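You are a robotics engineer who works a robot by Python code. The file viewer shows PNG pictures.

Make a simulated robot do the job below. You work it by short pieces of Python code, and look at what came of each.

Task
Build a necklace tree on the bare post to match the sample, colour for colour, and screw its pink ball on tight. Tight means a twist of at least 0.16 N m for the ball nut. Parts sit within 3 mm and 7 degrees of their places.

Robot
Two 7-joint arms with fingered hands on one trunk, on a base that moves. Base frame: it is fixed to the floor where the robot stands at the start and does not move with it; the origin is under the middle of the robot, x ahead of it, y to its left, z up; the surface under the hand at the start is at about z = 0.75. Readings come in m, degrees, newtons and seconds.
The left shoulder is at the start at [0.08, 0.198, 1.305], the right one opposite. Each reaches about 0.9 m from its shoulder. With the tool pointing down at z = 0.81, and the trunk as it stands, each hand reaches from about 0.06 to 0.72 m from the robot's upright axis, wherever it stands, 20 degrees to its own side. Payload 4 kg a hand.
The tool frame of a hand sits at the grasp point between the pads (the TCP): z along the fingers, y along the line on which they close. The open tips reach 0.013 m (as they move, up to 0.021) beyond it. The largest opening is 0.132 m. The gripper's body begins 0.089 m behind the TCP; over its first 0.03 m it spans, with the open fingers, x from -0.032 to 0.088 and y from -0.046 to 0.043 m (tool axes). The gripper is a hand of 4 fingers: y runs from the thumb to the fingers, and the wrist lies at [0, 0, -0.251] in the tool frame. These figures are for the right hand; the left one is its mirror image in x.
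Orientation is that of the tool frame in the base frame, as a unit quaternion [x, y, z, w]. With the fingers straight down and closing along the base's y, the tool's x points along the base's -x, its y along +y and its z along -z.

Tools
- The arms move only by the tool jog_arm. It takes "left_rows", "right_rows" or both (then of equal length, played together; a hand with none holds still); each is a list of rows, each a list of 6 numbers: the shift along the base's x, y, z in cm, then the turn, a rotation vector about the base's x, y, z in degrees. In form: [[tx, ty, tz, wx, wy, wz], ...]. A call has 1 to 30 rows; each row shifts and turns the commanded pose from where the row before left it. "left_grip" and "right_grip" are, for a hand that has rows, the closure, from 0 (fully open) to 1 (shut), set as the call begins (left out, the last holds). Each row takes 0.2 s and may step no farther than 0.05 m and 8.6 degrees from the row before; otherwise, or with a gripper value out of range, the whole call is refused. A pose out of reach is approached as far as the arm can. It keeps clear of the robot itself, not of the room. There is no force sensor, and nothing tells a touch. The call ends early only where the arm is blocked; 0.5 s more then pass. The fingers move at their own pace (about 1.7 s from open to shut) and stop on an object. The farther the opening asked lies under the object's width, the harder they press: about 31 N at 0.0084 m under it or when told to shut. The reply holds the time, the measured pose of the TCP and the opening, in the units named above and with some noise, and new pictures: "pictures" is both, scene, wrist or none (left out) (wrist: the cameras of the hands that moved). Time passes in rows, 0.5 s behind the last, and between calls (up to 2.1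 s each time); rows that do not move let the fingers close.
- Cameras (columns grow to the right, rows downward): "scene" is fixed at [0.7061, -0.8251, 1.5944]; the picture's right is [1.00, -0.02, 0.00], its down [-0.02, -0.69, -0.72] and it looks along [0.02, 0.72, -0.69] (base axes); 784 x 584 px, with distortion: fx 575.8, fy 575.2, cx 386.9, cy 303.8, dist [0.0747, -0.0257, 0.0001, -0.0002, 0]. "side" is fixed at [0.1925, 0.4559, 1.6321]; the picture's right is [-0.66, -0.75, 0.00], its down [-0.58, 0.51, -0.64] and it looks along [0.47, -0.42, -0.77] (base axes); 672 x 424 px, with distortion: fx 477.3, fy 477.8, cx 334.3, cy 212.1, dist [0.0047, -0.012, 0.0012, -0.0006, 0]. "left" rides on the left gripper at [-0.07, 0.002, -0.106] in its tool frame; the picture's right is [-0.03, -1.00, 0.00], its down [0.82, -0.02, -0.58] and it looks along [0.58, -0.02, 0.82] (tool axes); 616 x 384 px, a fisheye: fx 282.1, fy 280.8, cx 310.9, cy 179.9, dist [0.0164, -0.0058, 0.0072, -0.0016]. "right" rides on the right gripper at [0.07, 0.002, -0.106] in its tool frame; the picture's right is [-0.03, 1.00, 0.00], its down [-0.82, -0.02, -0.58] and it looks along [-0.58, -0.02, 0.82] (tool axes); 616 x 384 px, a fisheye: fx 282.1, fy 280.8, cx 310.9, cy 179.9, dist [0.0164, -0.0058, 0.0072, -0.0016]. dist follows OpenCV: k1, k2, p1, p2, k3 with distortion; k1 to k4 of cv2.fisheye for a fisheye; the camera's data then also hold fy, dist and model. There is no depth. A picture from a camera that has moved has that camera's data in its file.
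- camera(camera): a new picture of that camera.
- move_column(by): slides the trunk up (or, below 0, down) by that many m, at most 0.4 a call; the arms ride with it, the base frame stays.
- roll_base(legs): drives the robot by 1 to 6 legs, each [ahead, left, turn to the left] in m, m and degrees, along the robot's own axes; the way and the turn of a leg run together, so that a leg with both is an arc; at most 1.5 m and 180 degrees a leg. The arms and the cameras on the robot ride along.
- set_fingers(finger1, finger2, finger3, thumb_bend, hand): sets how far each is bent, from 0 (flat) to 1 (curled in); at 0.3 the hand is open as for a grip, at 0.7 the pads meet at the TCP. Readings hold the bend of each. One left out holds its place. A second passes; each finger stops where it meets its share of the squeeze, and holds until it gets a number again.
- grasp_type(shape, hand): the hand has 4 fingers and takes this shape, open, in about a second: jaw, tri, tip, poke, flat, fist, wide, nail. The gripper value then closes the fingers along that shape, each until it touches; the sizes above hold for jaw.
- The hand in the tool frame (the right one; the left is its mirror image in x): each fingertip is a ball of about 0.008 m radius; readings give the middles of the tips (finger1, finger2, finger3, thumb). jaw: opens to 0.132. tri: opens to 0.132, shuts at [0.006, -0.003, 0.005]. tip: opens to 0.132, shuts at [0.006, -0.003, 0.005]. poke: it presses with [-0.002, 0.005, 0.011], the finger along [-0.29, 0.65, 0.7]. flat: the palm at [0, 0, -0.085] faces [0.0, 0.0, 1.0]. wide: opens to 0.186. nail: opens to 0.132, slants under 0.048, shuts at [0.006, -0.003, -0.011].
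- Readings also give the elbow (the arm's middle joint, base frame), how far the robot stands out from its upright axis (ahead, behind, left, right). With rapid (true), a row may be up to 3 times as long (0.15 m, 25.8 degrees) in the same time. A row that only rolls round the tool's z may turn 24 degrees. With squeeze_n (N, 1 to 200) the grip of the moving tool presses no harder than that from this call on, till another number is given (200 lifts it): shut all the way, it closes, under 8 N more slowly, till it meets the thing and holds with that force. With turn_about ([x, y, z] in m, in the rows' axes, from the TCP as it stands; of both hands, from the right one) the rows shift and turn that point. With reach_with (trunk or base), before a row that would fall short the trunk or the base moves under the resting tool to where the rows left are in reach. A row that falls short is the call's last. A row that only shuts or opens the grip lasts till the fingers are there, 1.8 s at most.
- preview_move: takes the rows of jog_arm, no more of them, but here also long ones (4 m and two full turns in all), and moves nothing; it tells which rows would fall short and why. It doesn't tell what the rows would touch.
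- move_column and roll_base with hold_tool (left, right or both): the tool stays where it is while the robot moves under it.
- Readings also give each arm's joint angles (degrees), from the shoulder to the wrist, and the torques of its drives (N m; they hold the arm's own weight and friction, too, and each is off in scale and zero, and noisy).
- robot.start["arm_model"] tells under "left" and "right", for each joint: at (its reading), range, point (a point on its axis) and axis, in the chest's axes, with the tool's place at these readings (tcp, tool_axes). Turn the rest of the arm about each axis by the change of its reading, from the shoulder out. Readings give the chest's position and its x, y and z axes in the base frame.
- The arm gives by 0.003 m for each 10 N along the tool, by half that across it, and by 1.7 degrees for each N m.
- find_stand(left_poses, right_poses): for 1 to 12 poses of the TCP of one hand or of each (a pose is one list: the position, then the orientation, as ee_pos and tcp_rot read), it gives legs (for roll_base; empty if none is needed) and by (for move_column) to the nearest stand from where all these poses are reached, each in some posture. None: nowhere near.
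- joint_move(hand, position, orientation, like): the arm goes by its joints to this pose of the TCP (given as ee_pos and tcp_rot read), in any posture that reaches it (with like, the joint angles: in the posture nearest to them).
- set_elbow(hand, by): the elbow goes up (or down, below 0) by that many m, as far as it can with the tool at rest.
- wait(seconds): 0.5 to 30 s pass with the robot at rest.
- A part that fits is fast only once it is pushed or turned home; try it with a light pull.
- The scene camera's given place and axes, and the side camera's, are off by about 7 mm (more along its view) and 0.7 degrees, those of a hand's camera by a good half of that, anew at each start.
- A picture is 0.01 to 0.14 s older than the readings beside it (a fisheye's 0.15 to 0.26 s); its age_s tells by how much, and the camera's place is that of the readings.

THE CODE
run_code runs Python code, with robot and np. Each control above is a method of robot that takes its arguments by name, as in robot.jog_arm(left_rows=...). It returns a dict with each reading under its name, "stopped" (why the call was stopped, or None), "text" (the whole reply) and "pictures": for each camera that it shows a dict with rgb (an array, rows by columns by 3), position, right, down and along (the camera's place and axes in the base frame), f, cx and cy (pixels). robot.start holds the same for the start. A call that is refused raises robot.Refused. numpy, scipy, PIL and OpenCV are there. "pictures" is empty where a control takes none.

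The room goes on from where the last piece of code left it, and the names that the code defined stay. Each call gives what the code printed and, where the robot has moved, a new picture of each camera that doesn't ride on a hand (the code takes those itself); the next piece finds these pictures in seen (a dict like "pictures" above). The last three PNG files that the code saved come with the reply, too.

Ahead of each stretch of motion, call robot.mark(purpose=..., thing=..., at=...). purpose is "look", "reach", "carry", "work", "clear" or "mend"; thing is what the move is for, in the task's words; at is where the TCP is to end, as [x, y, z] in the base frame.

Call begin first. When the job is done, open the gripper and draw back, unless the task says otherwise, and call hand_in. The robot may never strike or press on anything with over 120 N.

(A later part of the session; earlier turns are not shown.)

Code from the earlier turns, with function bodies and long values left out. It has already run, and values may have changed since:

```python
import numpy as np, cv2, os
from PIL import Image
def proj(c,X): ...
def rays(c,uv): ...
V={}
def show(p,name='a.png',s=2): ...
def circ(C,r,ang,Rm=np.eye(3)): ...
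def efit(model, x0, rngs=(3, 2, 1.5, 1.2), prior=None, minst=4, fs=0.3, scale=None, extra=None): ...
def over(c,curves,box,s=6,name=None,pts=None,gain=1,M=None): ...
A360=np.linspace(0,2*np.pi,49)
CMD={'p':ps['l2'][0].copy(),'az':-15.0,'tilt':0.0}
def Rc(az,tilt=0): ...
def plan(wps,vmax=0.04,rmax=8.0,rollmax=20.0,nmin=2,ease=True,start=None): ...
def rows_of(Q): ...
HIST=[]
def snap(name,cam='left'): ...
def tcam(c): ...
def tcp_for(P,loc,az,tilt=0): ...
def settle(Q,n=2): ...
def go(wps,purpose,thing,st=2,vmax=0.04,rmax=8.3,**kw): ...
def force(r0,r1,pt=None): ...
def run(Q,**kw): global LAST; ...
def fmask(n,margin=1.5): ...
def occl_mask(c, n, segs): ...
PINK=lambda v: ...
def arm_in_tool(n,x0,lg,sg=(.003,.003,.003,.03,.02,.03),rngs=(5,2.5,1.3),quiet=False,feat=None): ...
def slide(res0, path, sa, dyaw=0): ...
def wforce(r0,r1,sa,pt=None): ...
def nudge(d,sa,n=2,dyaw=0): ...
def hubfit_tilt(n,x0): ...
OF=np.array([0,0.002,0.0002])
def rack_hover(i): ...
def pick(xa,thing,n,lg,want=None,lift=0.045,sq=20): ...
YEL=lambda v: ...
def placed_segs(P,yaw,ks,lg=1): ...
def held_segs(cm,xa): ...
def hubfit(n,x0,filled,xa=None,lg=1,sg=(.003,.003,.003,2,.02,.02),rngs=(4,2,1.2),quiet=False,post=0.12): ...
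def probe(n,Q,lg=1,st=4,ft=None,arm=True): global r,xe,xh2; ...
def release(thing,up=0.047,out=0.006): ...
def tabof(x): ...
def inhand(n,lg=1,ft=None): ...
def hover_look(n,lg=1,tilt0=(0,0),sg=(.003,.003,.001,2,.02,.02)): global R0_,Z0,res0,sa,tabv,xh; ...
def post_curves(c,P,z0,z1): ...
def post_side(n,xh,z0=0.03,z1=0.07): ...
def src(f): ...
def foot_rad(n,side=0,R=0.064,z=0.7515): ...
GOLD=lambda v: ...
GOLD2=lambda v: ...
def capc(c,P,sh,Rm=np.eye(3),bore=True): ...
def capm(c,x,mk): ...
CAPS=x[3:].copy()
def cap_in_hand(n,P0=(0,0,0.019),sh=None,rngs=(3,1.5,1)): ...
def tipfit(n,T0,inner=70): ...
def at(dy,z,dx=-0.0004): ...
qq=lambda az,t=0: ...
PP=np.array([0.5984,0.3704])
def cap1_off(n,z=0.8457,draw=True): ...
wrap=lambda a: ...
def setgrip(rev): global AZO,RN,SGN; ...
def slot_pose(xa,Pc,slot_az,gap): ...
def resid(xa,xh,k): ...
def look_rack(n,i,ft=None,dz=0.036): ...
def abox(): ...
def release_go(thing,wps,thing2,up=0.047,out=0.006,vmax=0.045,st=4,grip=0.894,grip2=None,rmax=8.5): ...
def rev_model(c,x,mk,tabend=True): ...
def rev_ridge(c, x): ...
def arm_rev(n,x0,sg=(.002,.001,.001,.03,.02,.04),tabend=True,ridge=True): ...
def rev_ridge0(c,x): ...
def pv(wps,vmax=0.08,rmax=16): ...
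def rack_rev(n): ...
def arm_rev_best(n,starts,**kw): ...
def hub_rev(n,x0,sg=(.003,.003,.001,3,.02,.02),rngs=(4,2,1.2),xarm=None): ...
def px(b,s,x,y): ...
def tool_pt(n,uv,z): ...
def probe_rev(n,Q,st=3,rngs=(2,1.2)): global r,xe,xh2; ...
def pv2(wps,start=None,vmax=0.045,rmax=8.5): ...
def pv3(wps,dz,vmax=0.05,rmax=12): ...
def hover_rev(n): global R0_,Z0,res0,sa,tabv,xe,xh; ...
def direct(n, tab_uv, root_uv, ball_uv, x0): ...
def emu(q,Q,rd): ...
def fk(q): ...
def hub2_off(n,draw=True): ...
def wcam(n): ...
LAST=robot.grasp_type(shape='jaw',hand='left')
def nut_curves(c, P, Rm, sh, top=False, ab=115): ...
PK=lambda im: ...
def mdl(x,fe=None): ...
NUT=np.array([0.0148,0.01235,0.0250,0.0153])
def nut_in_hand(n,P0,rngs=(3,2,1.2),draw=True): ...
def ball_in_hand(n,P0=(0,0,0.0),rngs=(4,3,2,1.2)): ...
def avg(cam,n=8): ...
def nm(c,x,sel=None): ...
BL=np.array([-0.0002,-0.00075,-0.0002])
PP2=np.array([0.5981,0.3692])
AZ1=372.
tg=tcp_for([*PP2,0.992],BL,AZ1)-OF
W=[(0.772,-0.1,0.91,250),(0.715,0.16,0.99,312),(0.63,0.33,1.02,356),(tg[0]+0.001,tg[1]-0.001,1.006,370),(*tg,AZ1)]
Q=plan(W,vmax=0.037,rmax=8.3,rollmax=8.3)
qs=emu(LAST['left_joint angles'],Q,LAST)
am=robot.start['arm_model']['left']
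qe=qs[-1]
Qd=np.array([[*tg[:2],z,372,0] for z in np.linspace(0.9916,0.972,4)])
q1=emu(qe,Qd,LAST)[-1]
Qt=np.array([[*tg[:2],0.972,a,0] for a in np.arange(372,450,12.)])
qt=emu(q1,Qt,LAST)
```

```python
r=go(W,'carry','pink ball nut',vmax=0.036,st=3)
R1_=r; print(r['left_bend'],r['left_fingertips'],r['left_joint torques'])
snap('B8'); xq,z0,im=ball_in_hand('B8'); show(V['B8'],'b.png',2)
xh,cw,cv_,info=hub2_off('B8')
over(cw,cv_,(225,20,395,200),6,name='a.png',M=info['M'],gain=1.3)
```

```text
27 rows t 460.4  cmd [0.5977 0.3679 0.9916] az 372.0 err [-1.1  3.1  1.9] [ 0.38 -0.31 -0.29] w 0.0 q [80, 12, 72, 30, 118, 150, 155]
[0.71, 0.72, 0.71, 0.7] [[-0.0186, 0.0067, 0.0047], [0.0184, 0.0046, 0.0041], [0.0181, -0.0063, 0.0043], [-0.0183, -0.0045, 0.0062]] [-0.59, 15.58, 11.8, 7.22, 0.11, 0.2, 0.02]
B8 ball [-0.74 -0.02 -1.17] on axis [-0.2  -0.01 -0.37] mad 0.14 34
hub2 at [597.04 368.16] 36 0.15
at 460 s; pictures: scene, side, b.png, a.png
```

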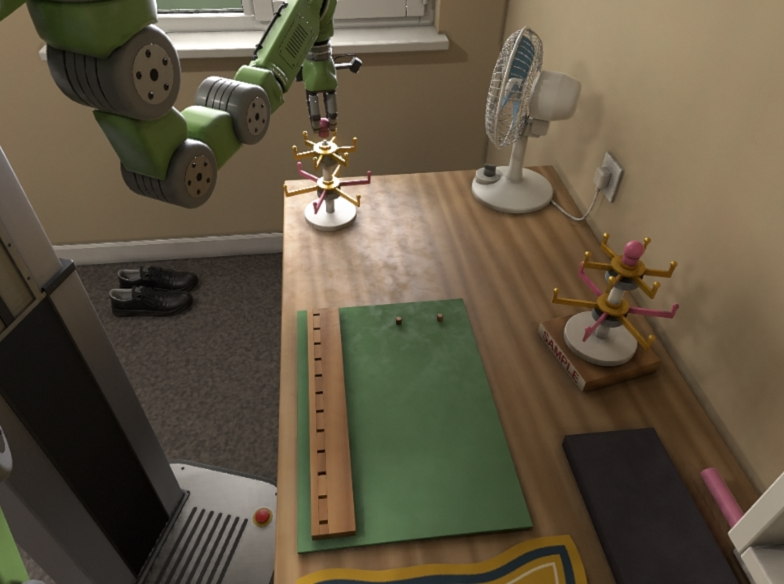

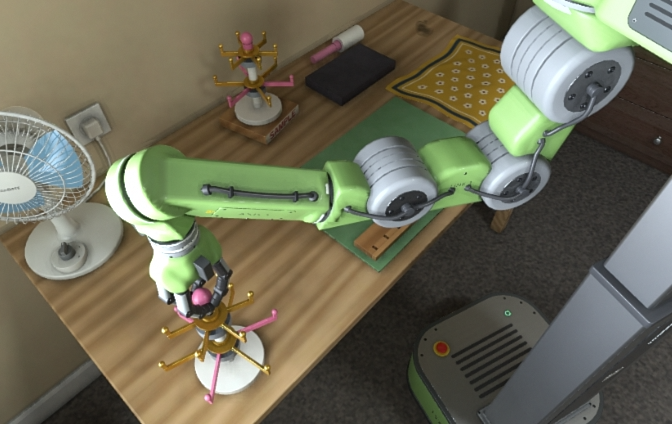

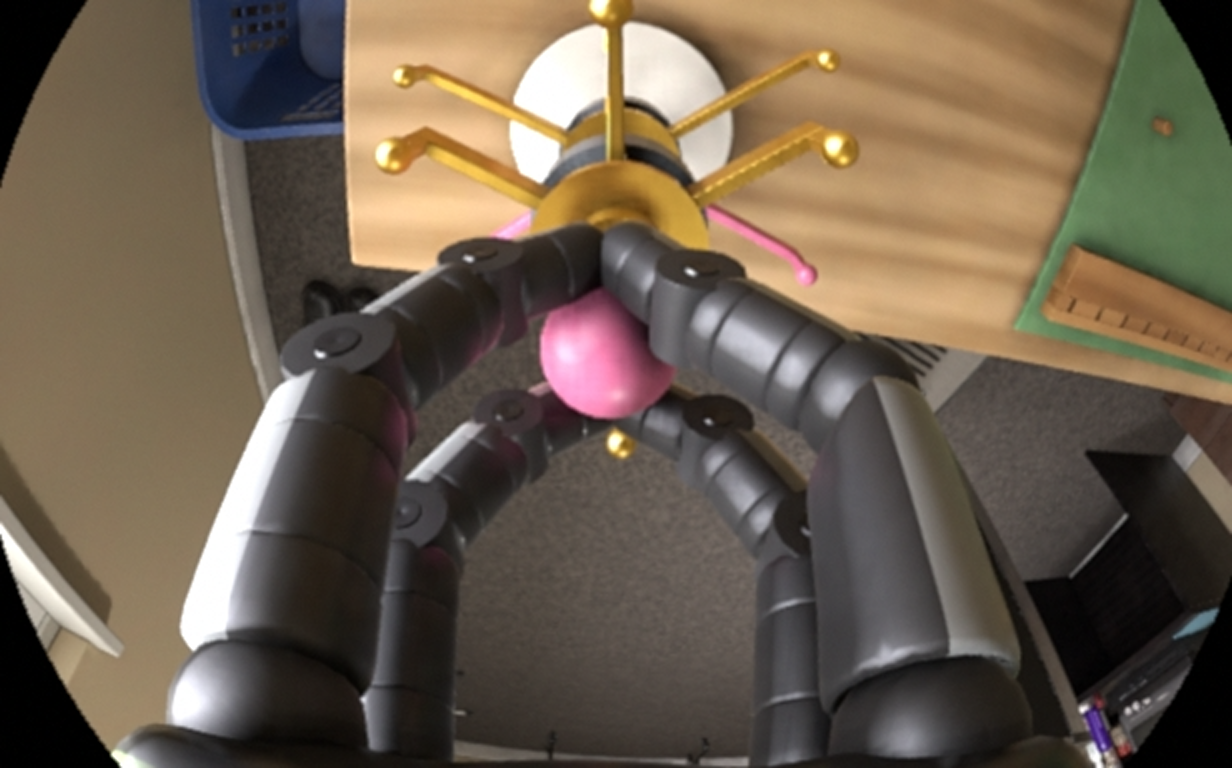

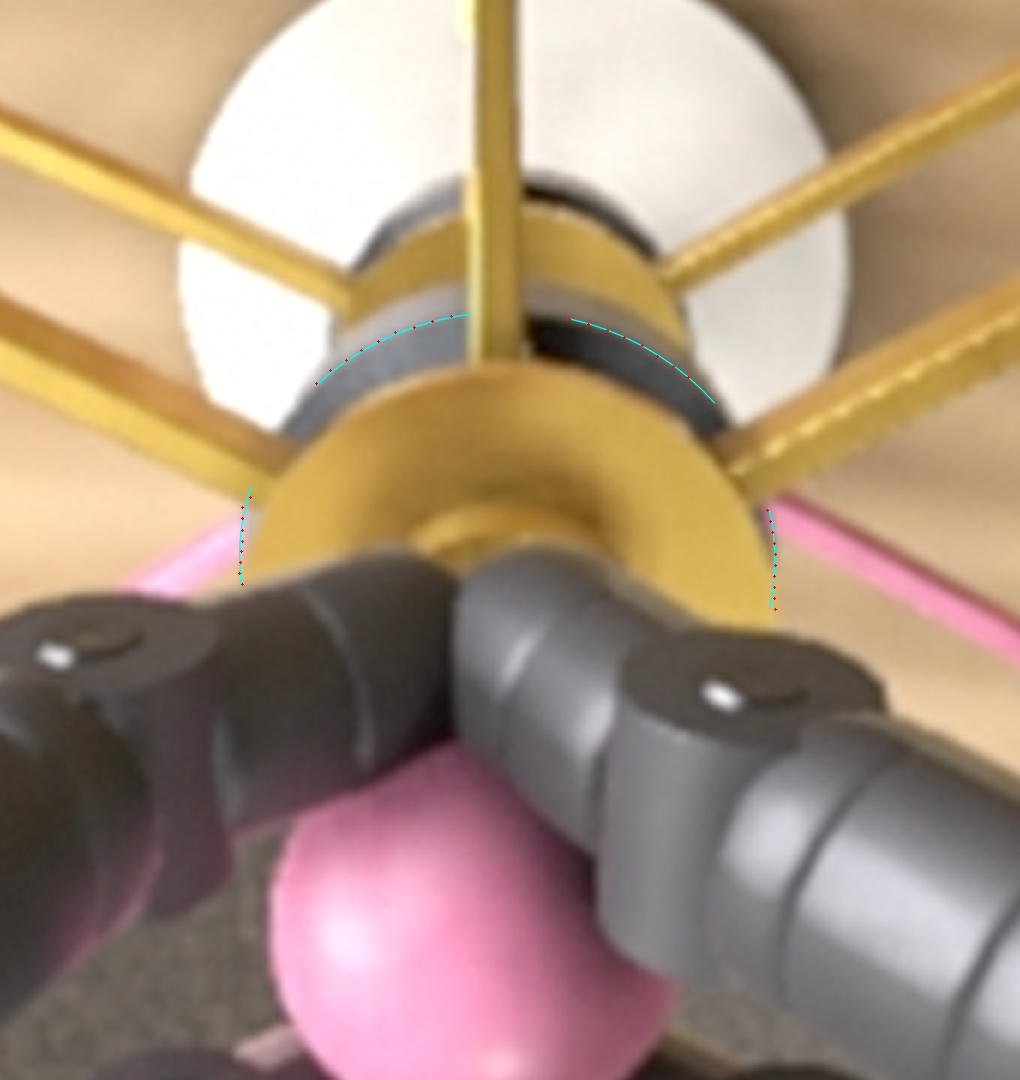

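```python
def cap2_off(n,z=0.9365,zfree=False):
    cw=wcam(n); d=cw['position'][:2]-PP; a=np.arctan2(d[1],d[0]); mk=fmask(n,margin=2); ct=tcam(V[n])
    A=a+np.radians(np.linspace(-85,85,50))
    f=lambda x:[circ([x[0],x[1],x[2]+CAPS[1]*0.5],CAPS[0],A)]
    x0=np.r_[PP2,z]
    x,info=efit(lambda x:[(cw,k,{'mask':mk,'feat':GOLD}) for k in f(x)],x0,rngs=(4,2,1.2),scale=[1e-3]*3,prior=(x0,np.array([.003,.003,.003 if zfree else 1e-5]))); print('cap2 at',(x*1e3).round(2),info['n'],round(info['mad'],2))
    return x,cw,f(x),info
xc,cw,cv2_,info=cap2_off('B8'); cap2_off('B8',zfree=True); cap2_off('U10'); cap2_off('U10',zfree=True)
print('ball at',((CMD['p']+OF+Rc(372)@[-0.0002,-0.0004,0])*1e3).round(2))
ims=[]
for cam in ('scene','side'):
    p=avg(cam,6); V['B8'+cam]=p; u,v=proj(p,np.array([[*PP2,0.97]]))[0]; ims.append(over(p,[],(int(u)-30,int(v)-35,int(u)+30,int(v)+30),13,gain=1.3))
Image.fromarray(np.hstack(ims)).save('b.png')
```

```text
cap2 at [597.59 368.72 936.5 ] 31 0.32
cap2 at [595.55 367.89 928.04] 44 0.18
cap2 at [598.85 369.36 936.5 ] 35 0.15
cap2 at [599.74 369.71 932.91] 41 0.18
ball at [598.03 369.54 991.8 ]
at 460 s; pictures: b.png
```

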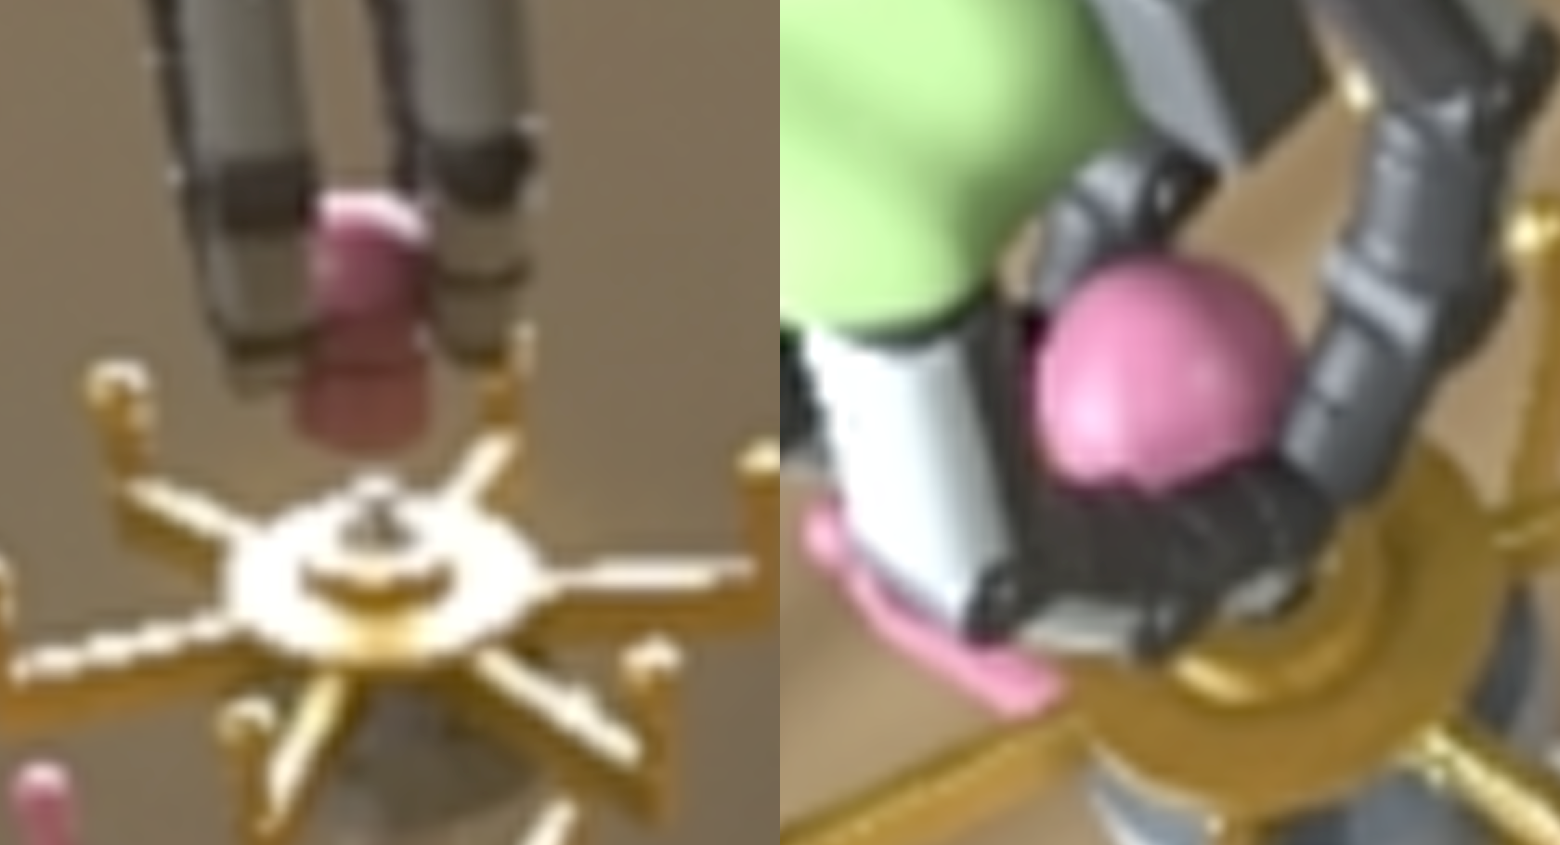

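```python
p=V['B8scene']; Pc=np.r_[PP2,0.9365+CAPS[1]]
def shifted(p,d): 
    q=dict(p); q['position']=p['position']-d; return q
D=np.linalg.norm(Pc-p['position']); u0,v0=proj(p,np.array([[*PP2,0.97]]))[0]; ox,oy=int(u0)-30,int(v0)-35
P0=p['position']+rays(p,np.array([[ox+(382-6)/13,oy+(560-6)/13]]))[0]*D; w=(P0-p['position'])/D
a=np.arctan2(*(p['position']-P0)[[1,0]])
cur=lambda x:[circ(x,CAPS[0],np.radians(np.linspace(0,360,60))),circ(x+[0,0,CAPS[3]-CAPS[1]],CAPS[2],a+np.radians(np.linspace(-70,70,16)))]
xc_,info=efit(lambda x:[(p,k,{}) for k in cur(x)],P0,rngs=(1.5,1.2,1),scale=[1e-3]*3,extra=lambda y:np.array([(y-P0)@w/0.001]))
print(xc_.round(4),info['mad'],info['n'])
Pn=xc_+[0,0,0.9918+0.0004-Pc[2]]
nk=lambda x:nut_curves(p,Pn+[x[0],0,x[1]],np.eye(3),NUT,top=True,ab=40)
RED=lambda v:(v[...,0]-v[...,1])*3
xn_,inf2=efit(lambda x:[(p,k,{'feat':RED}) for k in nk(x)[1:4]],[0,0],rngs=(1.5,1.2,1),scale=[1e-3]*2,minst=2)
print('neck offset x,z',(xn_*1e3).round(2),inf2['mad'],inf2['n'])
over(p,cur(xc_)+nk(xn_)+[circ(xc_+[0,0,0.956-Pc[2]],0.004,A360)],(ox+10,oy+8,ox+48,oy+56),22,name='a.png',M=inf2['M'],gain=1.3)
```

```text
[0.5923 0.3722 0.9471] 0.1801907071617626 71
neck offset x,z [-0.83  1.91] 0.41259336953844006 35
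at 460 s; pictures: a.png
```

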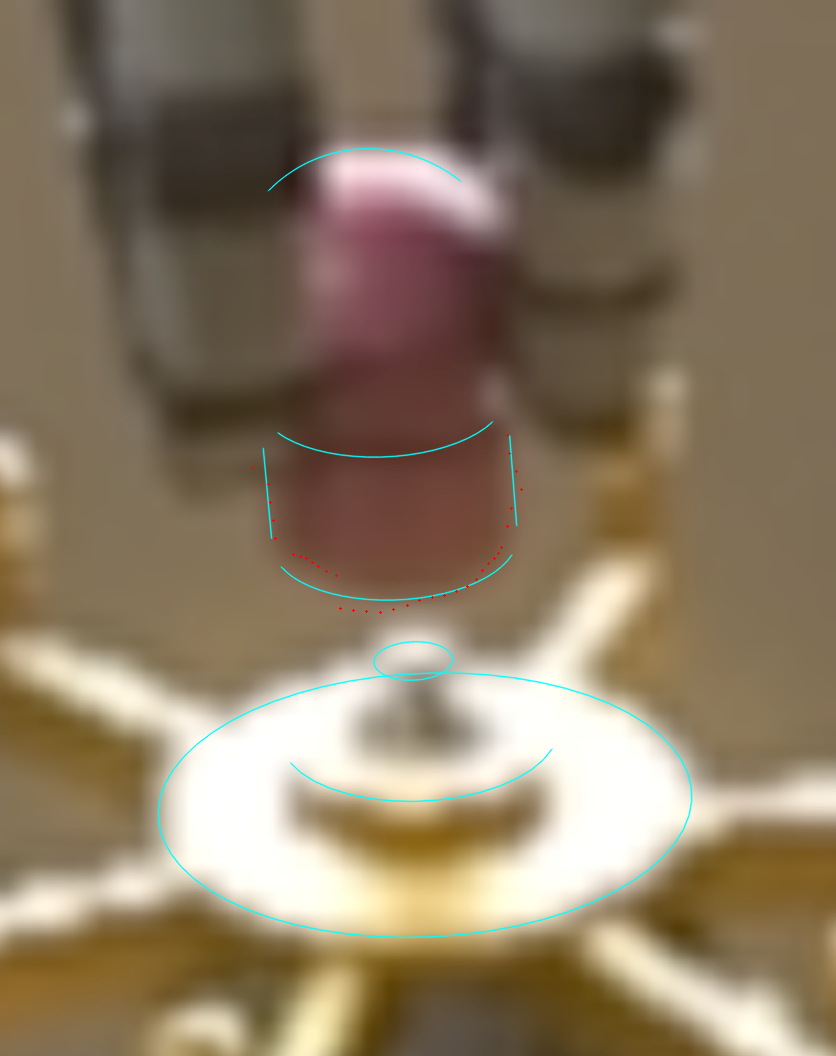

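```python
g=CMD['p']+[-0.0002,-0.0011,0]
r=go([(g[0],g[1],0.985),(g[0],g[1],0.977)],'carry','pink ball nut',vmax=0.005,st=2)
print('force',force(R1_,r).round(1),r['left_joint torques'],r['left_fingertips'])
snap('B9'); xq,z0,im=ball_in_hand('B9'); xh,cw,cv_,info=hub2_off('B9'); cap2_off('B9'); show(V['B9'],'b.png',2)
p=avg('scene',6); V['B9scene']=p
over(p,cur(xc_),(ox+10,oy+8,ox+48,oy+56),22,name='a.png',gain=1.3)
```

```text
7 rows t 461.9  cmd [0.5975 0.3668 0.977 ] az 372.0 err [-2.   4.8  2.1] [ 0.38 -0.31 -0.29] w 0.0 q [80, 11, 69, 33, 120, 148, 156]
force [-0.9 -1.2  1.1] [-1.03, 15.06, 11.69, 7.51, 0.14, 0.08, 0.07] [[-0.0186, 0.0067, 0.0047], [0.0184, 0.0046, 0.0041], [0.0181, -0.0063, 0.0043], [-0.0183, -0.0045, 0.0062]]
B9 ball [-0.45  0.43 -3.14] on axis [-0.2   0.44 -2.78] mad 0.20 34
hub2 at [598.03 368.88] 33 0.22
cap2 at [598.81 368.87 936.5 ] 24 0.19
at 462 s; pictures: scene, side, b.png, a.png
```

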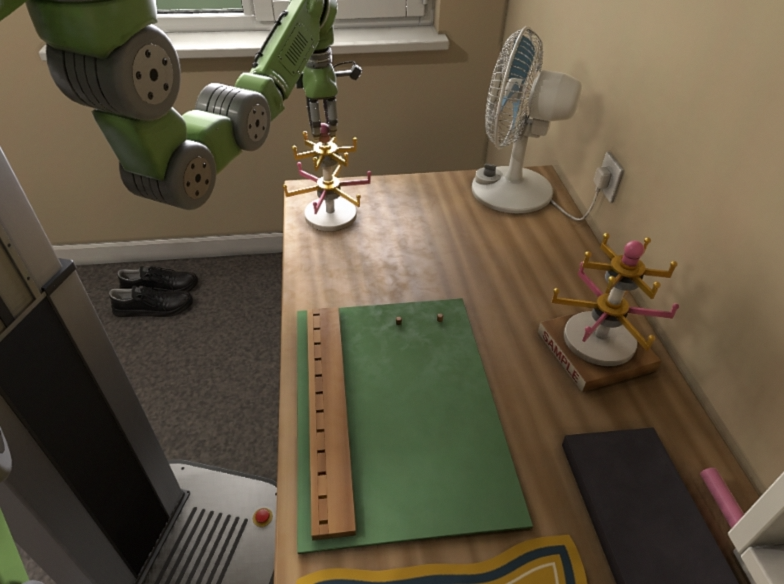

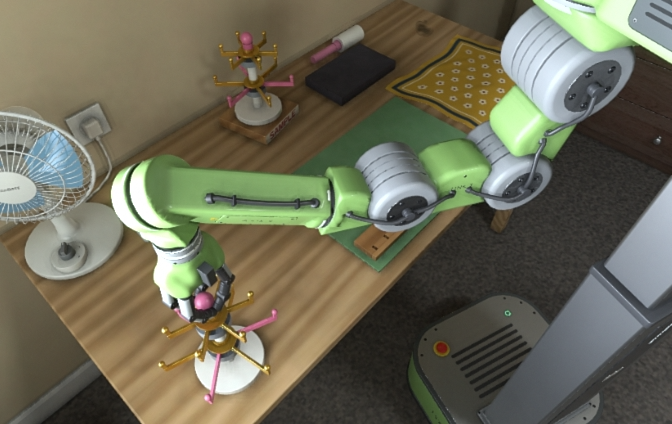

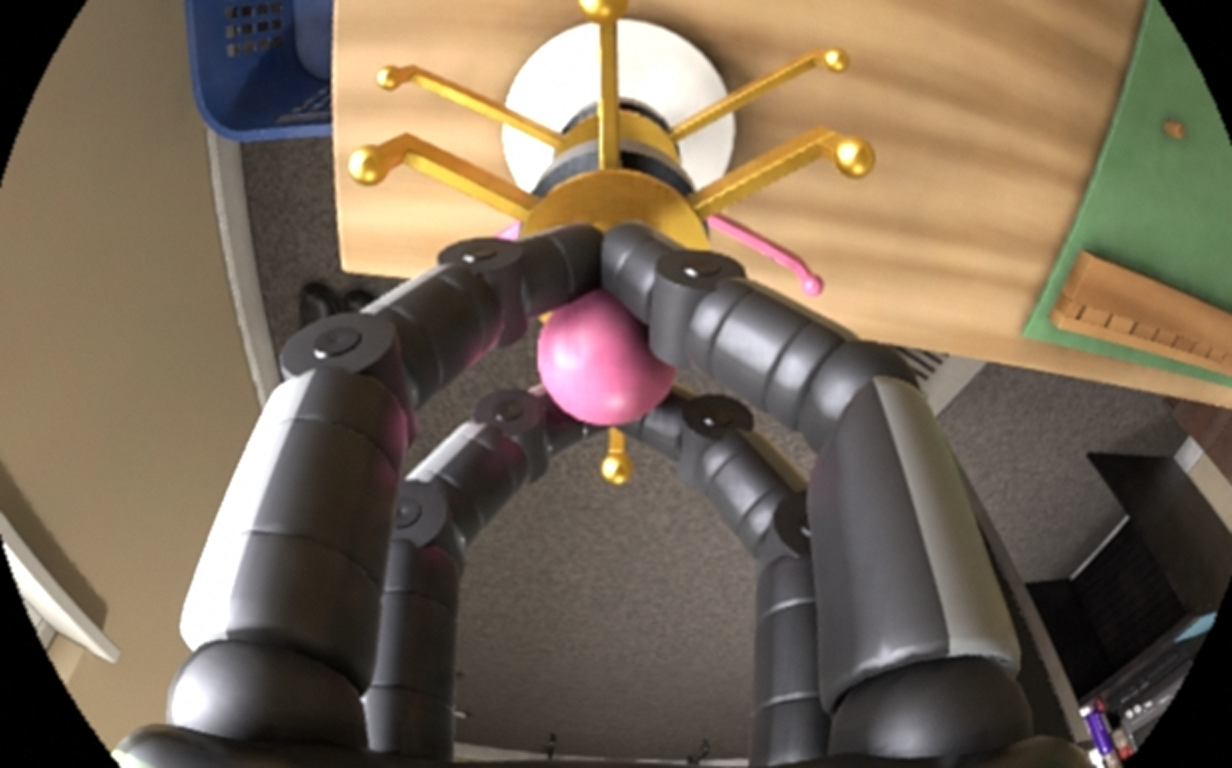

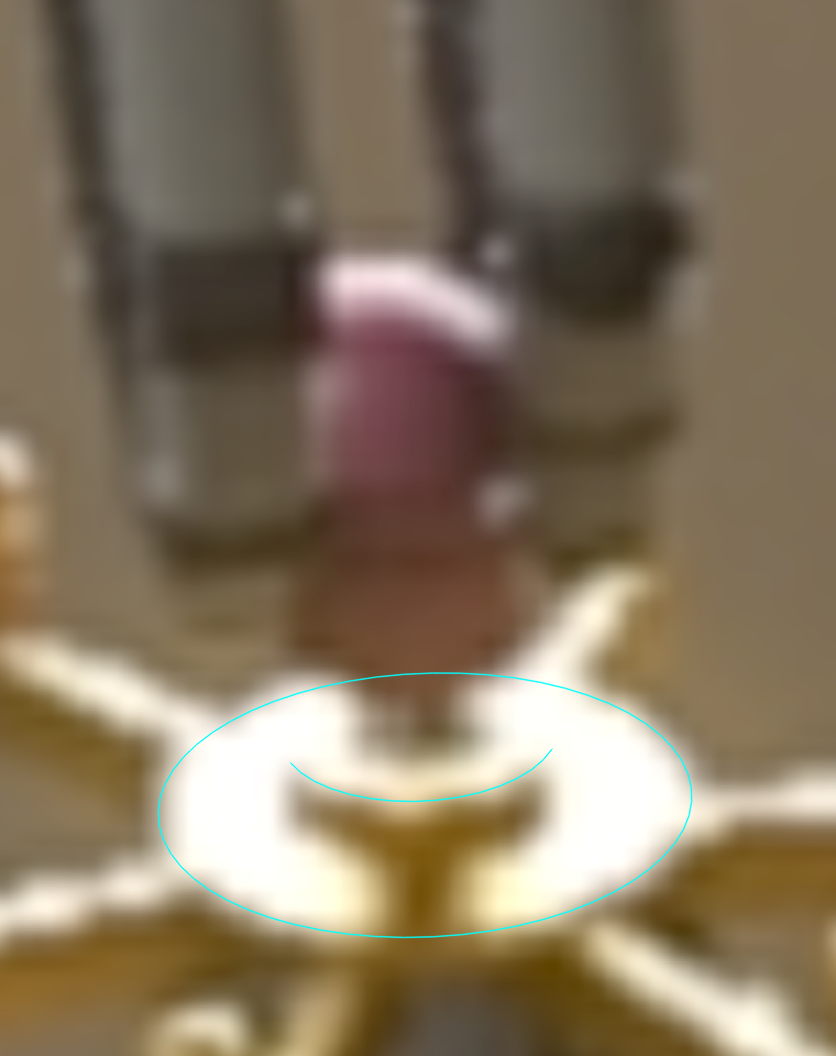

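```python
def roll(daz,rate=15.,st=1,purpose='work',mark=True,**kw):
    n=int(np.ceil(abs(daz)/rate))+1; w=np.ones(n); w[0]=w[-1]=0.5 if n>2 else 1
    az=CMD['az']+daz*np.r_[0,np.cumsum(w)]/w.sum()
    Q=np.array([[*CMD['p'],a,0.] for a in az]); Q=settle(Q,st) if st else Q
    if mark: robot.mark(purpose=purpose,thing='pink ball nut',at=CMD['p'].round(4).tolist())
    return run(Q,**kw)
def state(n,r,scene=False):
    print('force',force(R1_,r).round(1),'t7 %.2f'%r['left_joint torques'][6],'tips y',(np.array(r['left_fingertips'])[:,1]*1e3).round(1))
    snap(n); xq,z0,im=ball_in_hand(n,P0=(0,0,BZ[0])); BZ[0]=z0[2]
    print('ball z (cmd) %.2f  (read) %.2f'%((CMD['p'][2]+OF[2]-z0[2])*1e3,(r['left_ee_pos'][2]-z0[2])*1e3)); return im
BZ=[-0.0028]
r=roll(-180,rate=12.,st=2)
im=state('B10',r); xh,cw,cv_,info=hub2_off('B10'); show(V['B10'],'b.png',2)
p=avg('scene',6); V['B10scene']=p
over(p,cur(xc_),(ox+10,oy+8,ox+48,oy+56),22,name='a.png',gain=1.3)
```

```text
t 465.6  cmd [0.5975 0.3668 0.977 ] az 192.0 err [-2.1  3.5  0.4] [-0.49  0.29 -0.07] w 0.0 q [80, 12, 80, 16, 128, 137, -15]
force [-0.  -0.3 -0.9] t7 0.07 tips y [ 6.7  4.8 -6.3 -3.6]
B10 ball [-0.54  0.09 -3.61] on axis [-0.2   0.1  -3.12] mad 0.16 34
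ball z (cmd) 980.32  (read) 980.52
hub2 at [598.74 370.09] 36 0.13
at 466 s; pictures: scene, side, b.png, a.png
```

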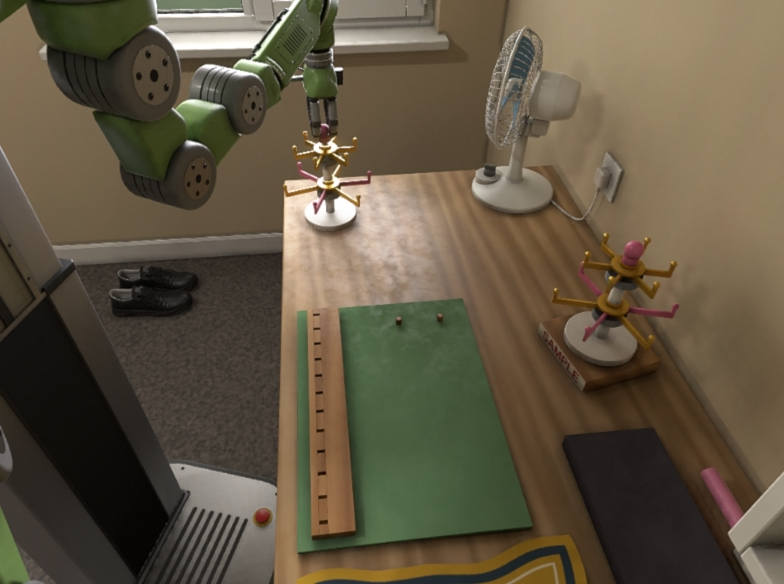

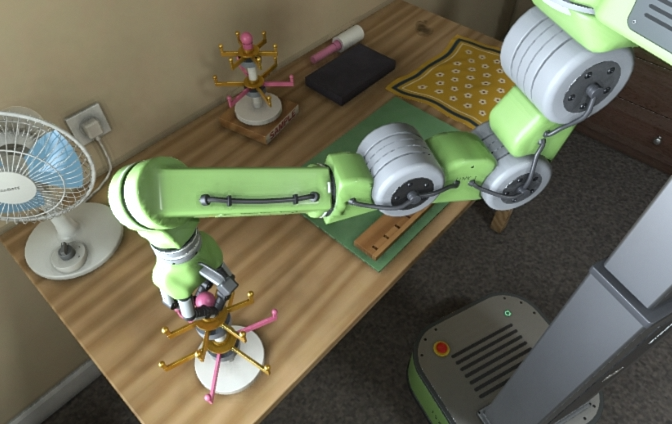

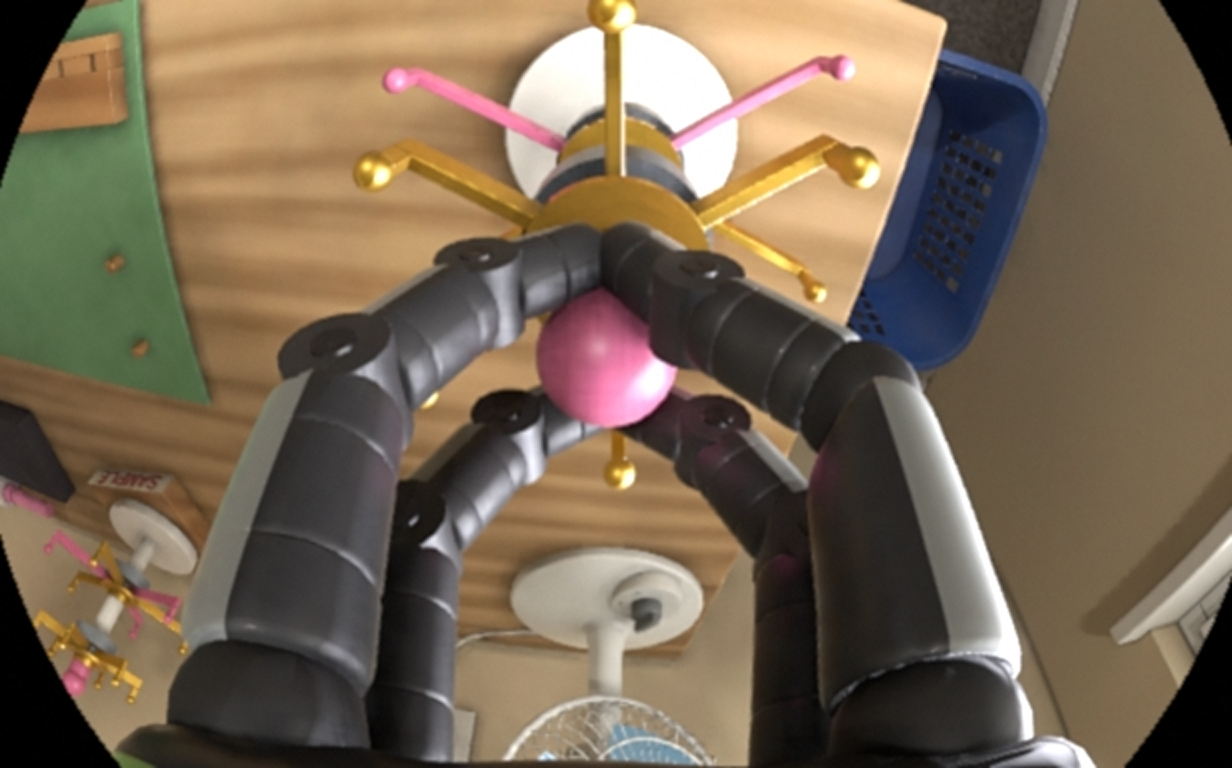

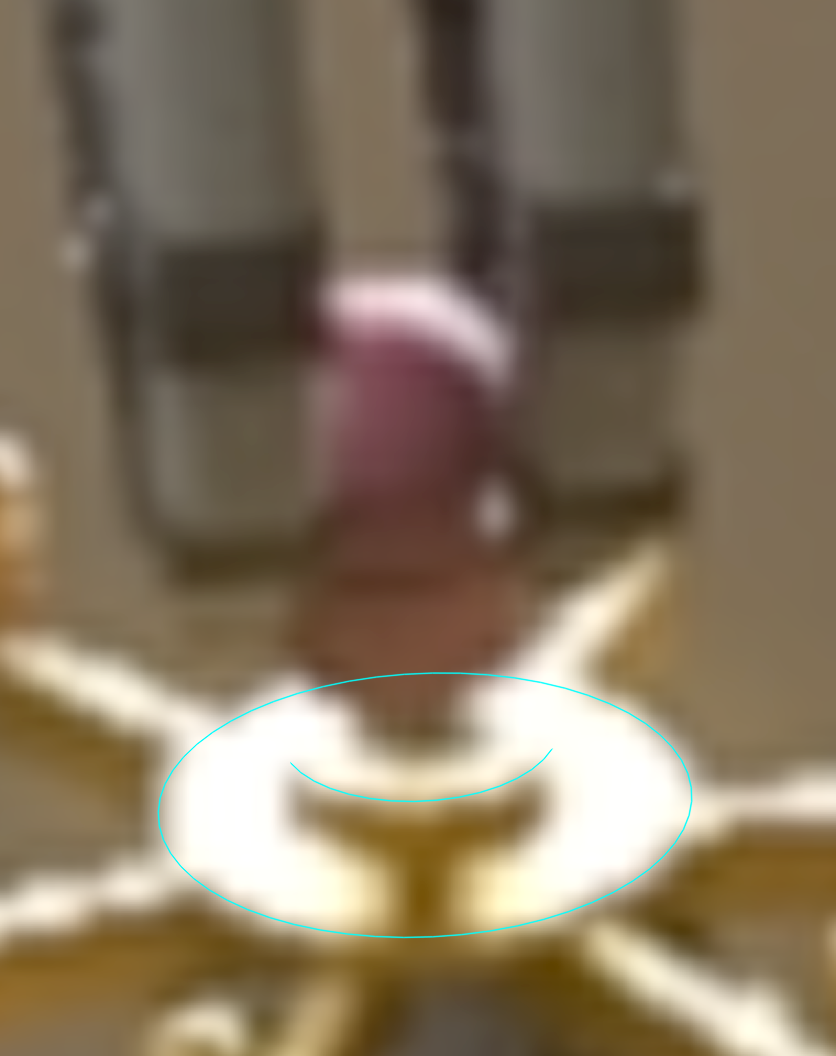

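```python
def screw(daz,dz,rate=15.,st=1,dxy=(0,0),purpose='work',**kw):
    n=int(np.ceil(abs(daz)/rate))+1; w=np.ones(n); w[0]=w[-1]=0.5 if n>2 else 1
    s=np.r_[0,np.cumsum(w)]/w.sum()
    Q=np.array([[*(CMD['p']+t*np.array([dxy[0],dxy[1],dz])),CMD['az']+daz*t,0.] for t in s]); Q=settle(Q,st) if st else Q
    robot.mark(purpose=purpose,thing='pink ball nut',at=Q[-1,:3].round(4).tolist())
    return run(Q,**kw)
print(robot.preview_move(left_rows=rows_of(np.array([[*CMD['p'],a,0] for a in np.linspace(192,42,11)])))['text'][:300])
try:
    r=screw(-150,-0.002,rate=12.,st=2,dxy=(0.0004,0.0004))
except robot.Refused as e:
    print('refused',e); r=screw(-150,-0.002,rate=8.4,st=2,dxy=(0.0004,0.0004))
im=state('B11',r); xh,cw,cv_,info=hub2_off('B11'); show(V['B11'],'b.png',2)
p=avg('scene',6); V['B11scene']=p; V['B11side']=avg('side',6)
over(p,cur(xc_),(ox+10,oy+8,ox+48,oy+56),22,name='a.png',gain=1.3)
```

```text
every row is in reach
left fingertips at the last pose, as now bent (base frame): [[0.606, 0.387, 0.973], [0.58, 0.362, 0.974], [0.588, 0.354, 0.974], [0.613, 0.381, 0.973]]
t 469.0  cmd [0.5979 0.3672 0.975 ] az 42.0 err [-0.8  2.4  0.8] [0.49 0.31 0.09] w 0.0 q [80, 10, 83, 12, 130, 133, -162]
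force [ 0.1  0.2 -0.6] t7 0.07 tips y [ 6.7  4.8 -6.3 -3.6]
B11 ball [-0.45  0.47 -3.81] on axis [-0.2   0.48 -3.45] mad 0.15 34
ball z (cmd) 978.65  (read) 979.25
hub2 at [598.71 369.47] 31 0.19
at 469 s; pictures: scene, side, b.png, a.png
```

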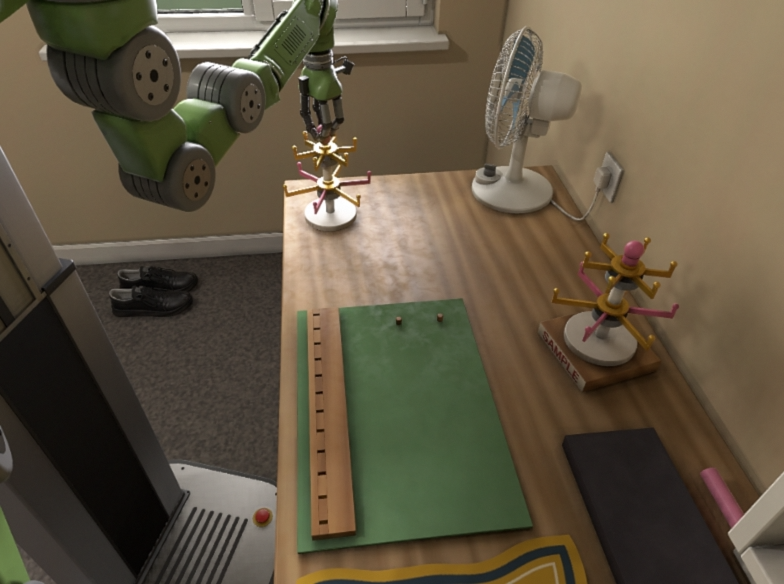

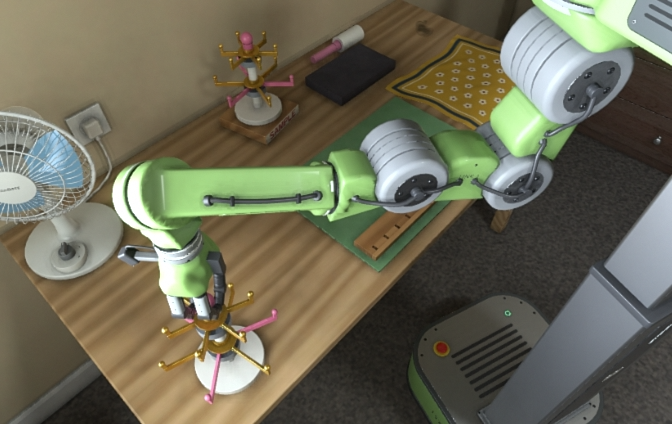

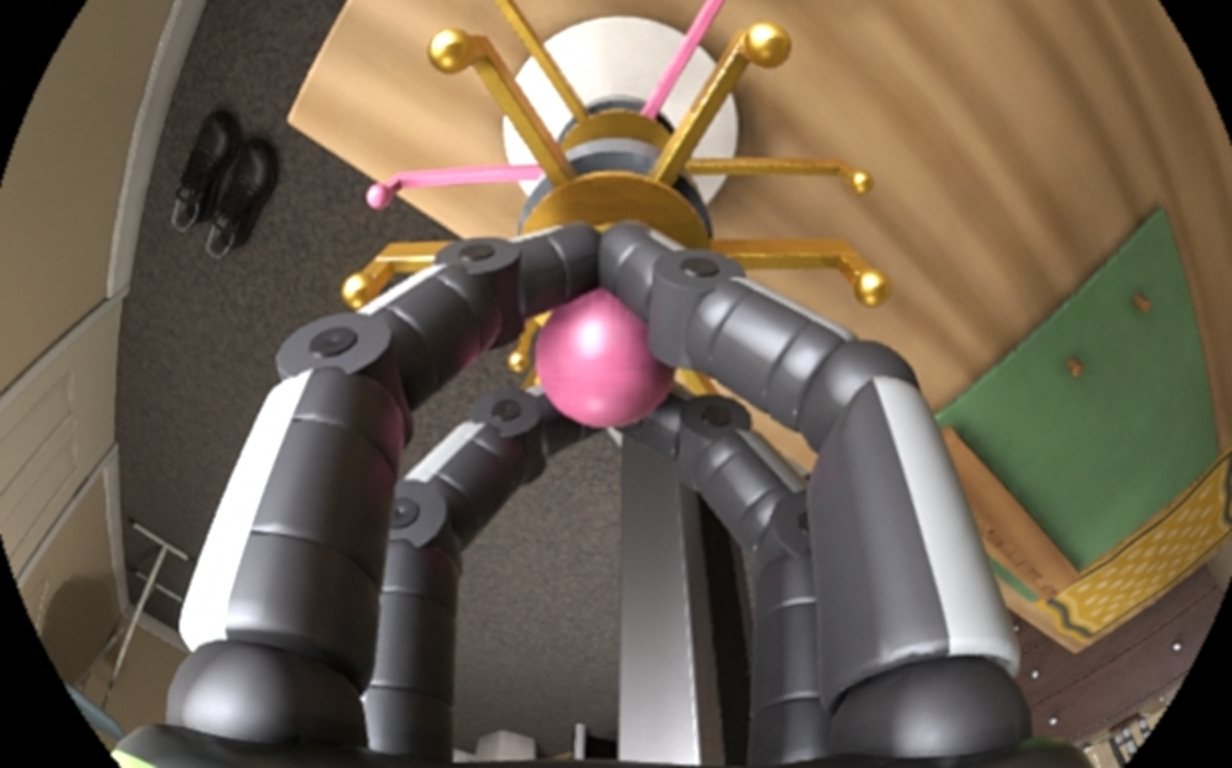

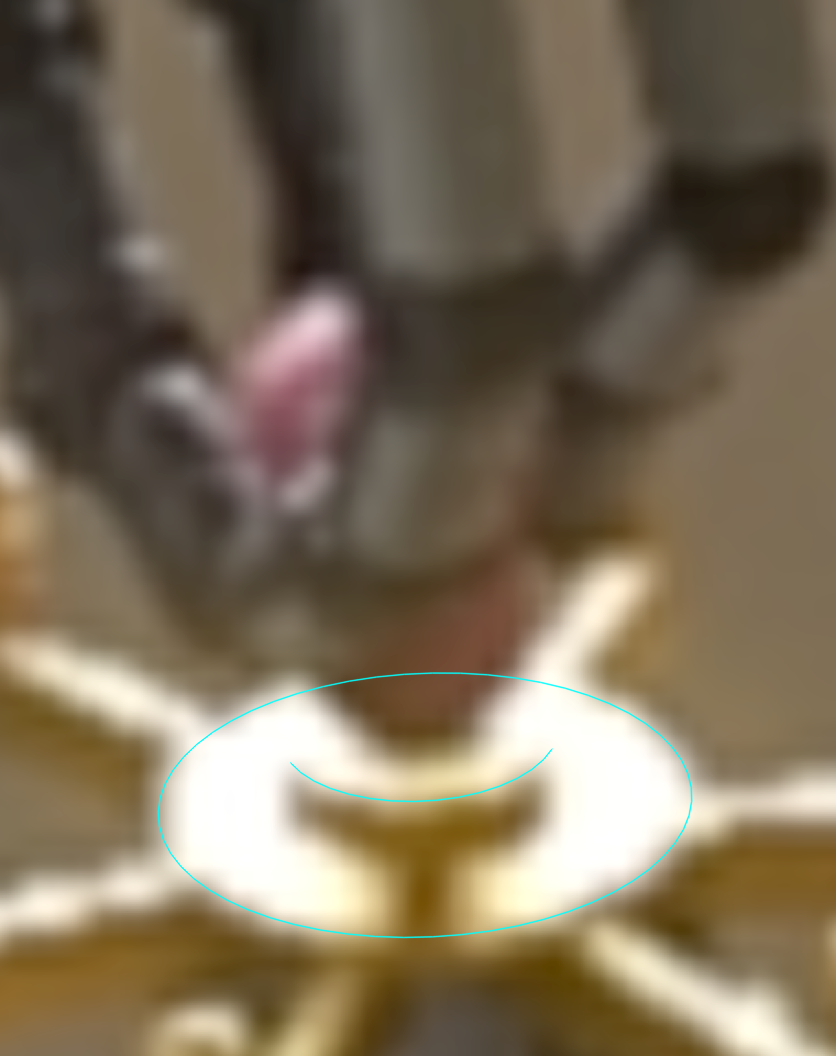

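```python
def stroke(daz,dz,rate,lead,st,purpose,dxy=(0,0),zprof=None,**kw):
    n=int(np.ceil(abs(daz)/rate))+1; w=np.ones(n); w[0]=w[-1]=0.5 if n>2 else 1
    s=np.r_[np.zeros(lead),0,np.cumsum(w)]/w.sum()
    Q=np.array([[*(CMD['p']+t*np.array([dxy[0],dxy[1],dz])),CMD['az']+daz*t,0.] for t in s]); Q=settle(Q,st) if st else Q
    robot.mark(purpose=purpose,thing='pink ball nut',at=Q[-1,:3].round(4).tolist())
    return run(Q,**kw)
r=stroke(338,0.0095,22.,3,2,'work',dxy=(0.0003,-0.0003),left_grip=0.80)
print('force',force(R1_,r).round(1),r['left_joint torques'],r['left_fingertips'])
snap('B12'); xk,bot,im=nut_in_hand('B12',(0,0,0.006)); Image.fromarray(im).save('a.png'); xh,cw,cv_,info=hub2_off('B12'); cap2_off('B12'); show(V['B12'],'b.png',2)
V['B12scene']=avg('scene',6); V['B12side']=avg('side',6)
```

```text
t 474.2  cmd [0.5982 0.3669 0.9845] az 380.0 err [-1.5  3.4  1.6] [ 0.25 -0.07 -0.19] w 0.0256 q [80, 13, 66, 37, 113, 156, 158]
force [-1.2 -2.1  1.6] [-0.78, 15.43, 11.85, 6.7, 0.15, 0.02, -0.03] [[-0.0185, 0.0206, 0.0053], [0.018, 0.0204, 0.0049], [0.0174, -0.0209, 0.0052], [-0.0192, -0.0212, 0.0062]]
B12 ball in hand [-1.81  1.09  7.99] tilt [2.83 2.45] foot [-0.74 -0.14 32.94] mad 0.18 62
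hub2 at [598.93 369.97] 26 0.09
cap2 at [599.57 369.96 936.5 ] 29 0.23
at 474 s; pictures: scene, side, a.png, b.png
```

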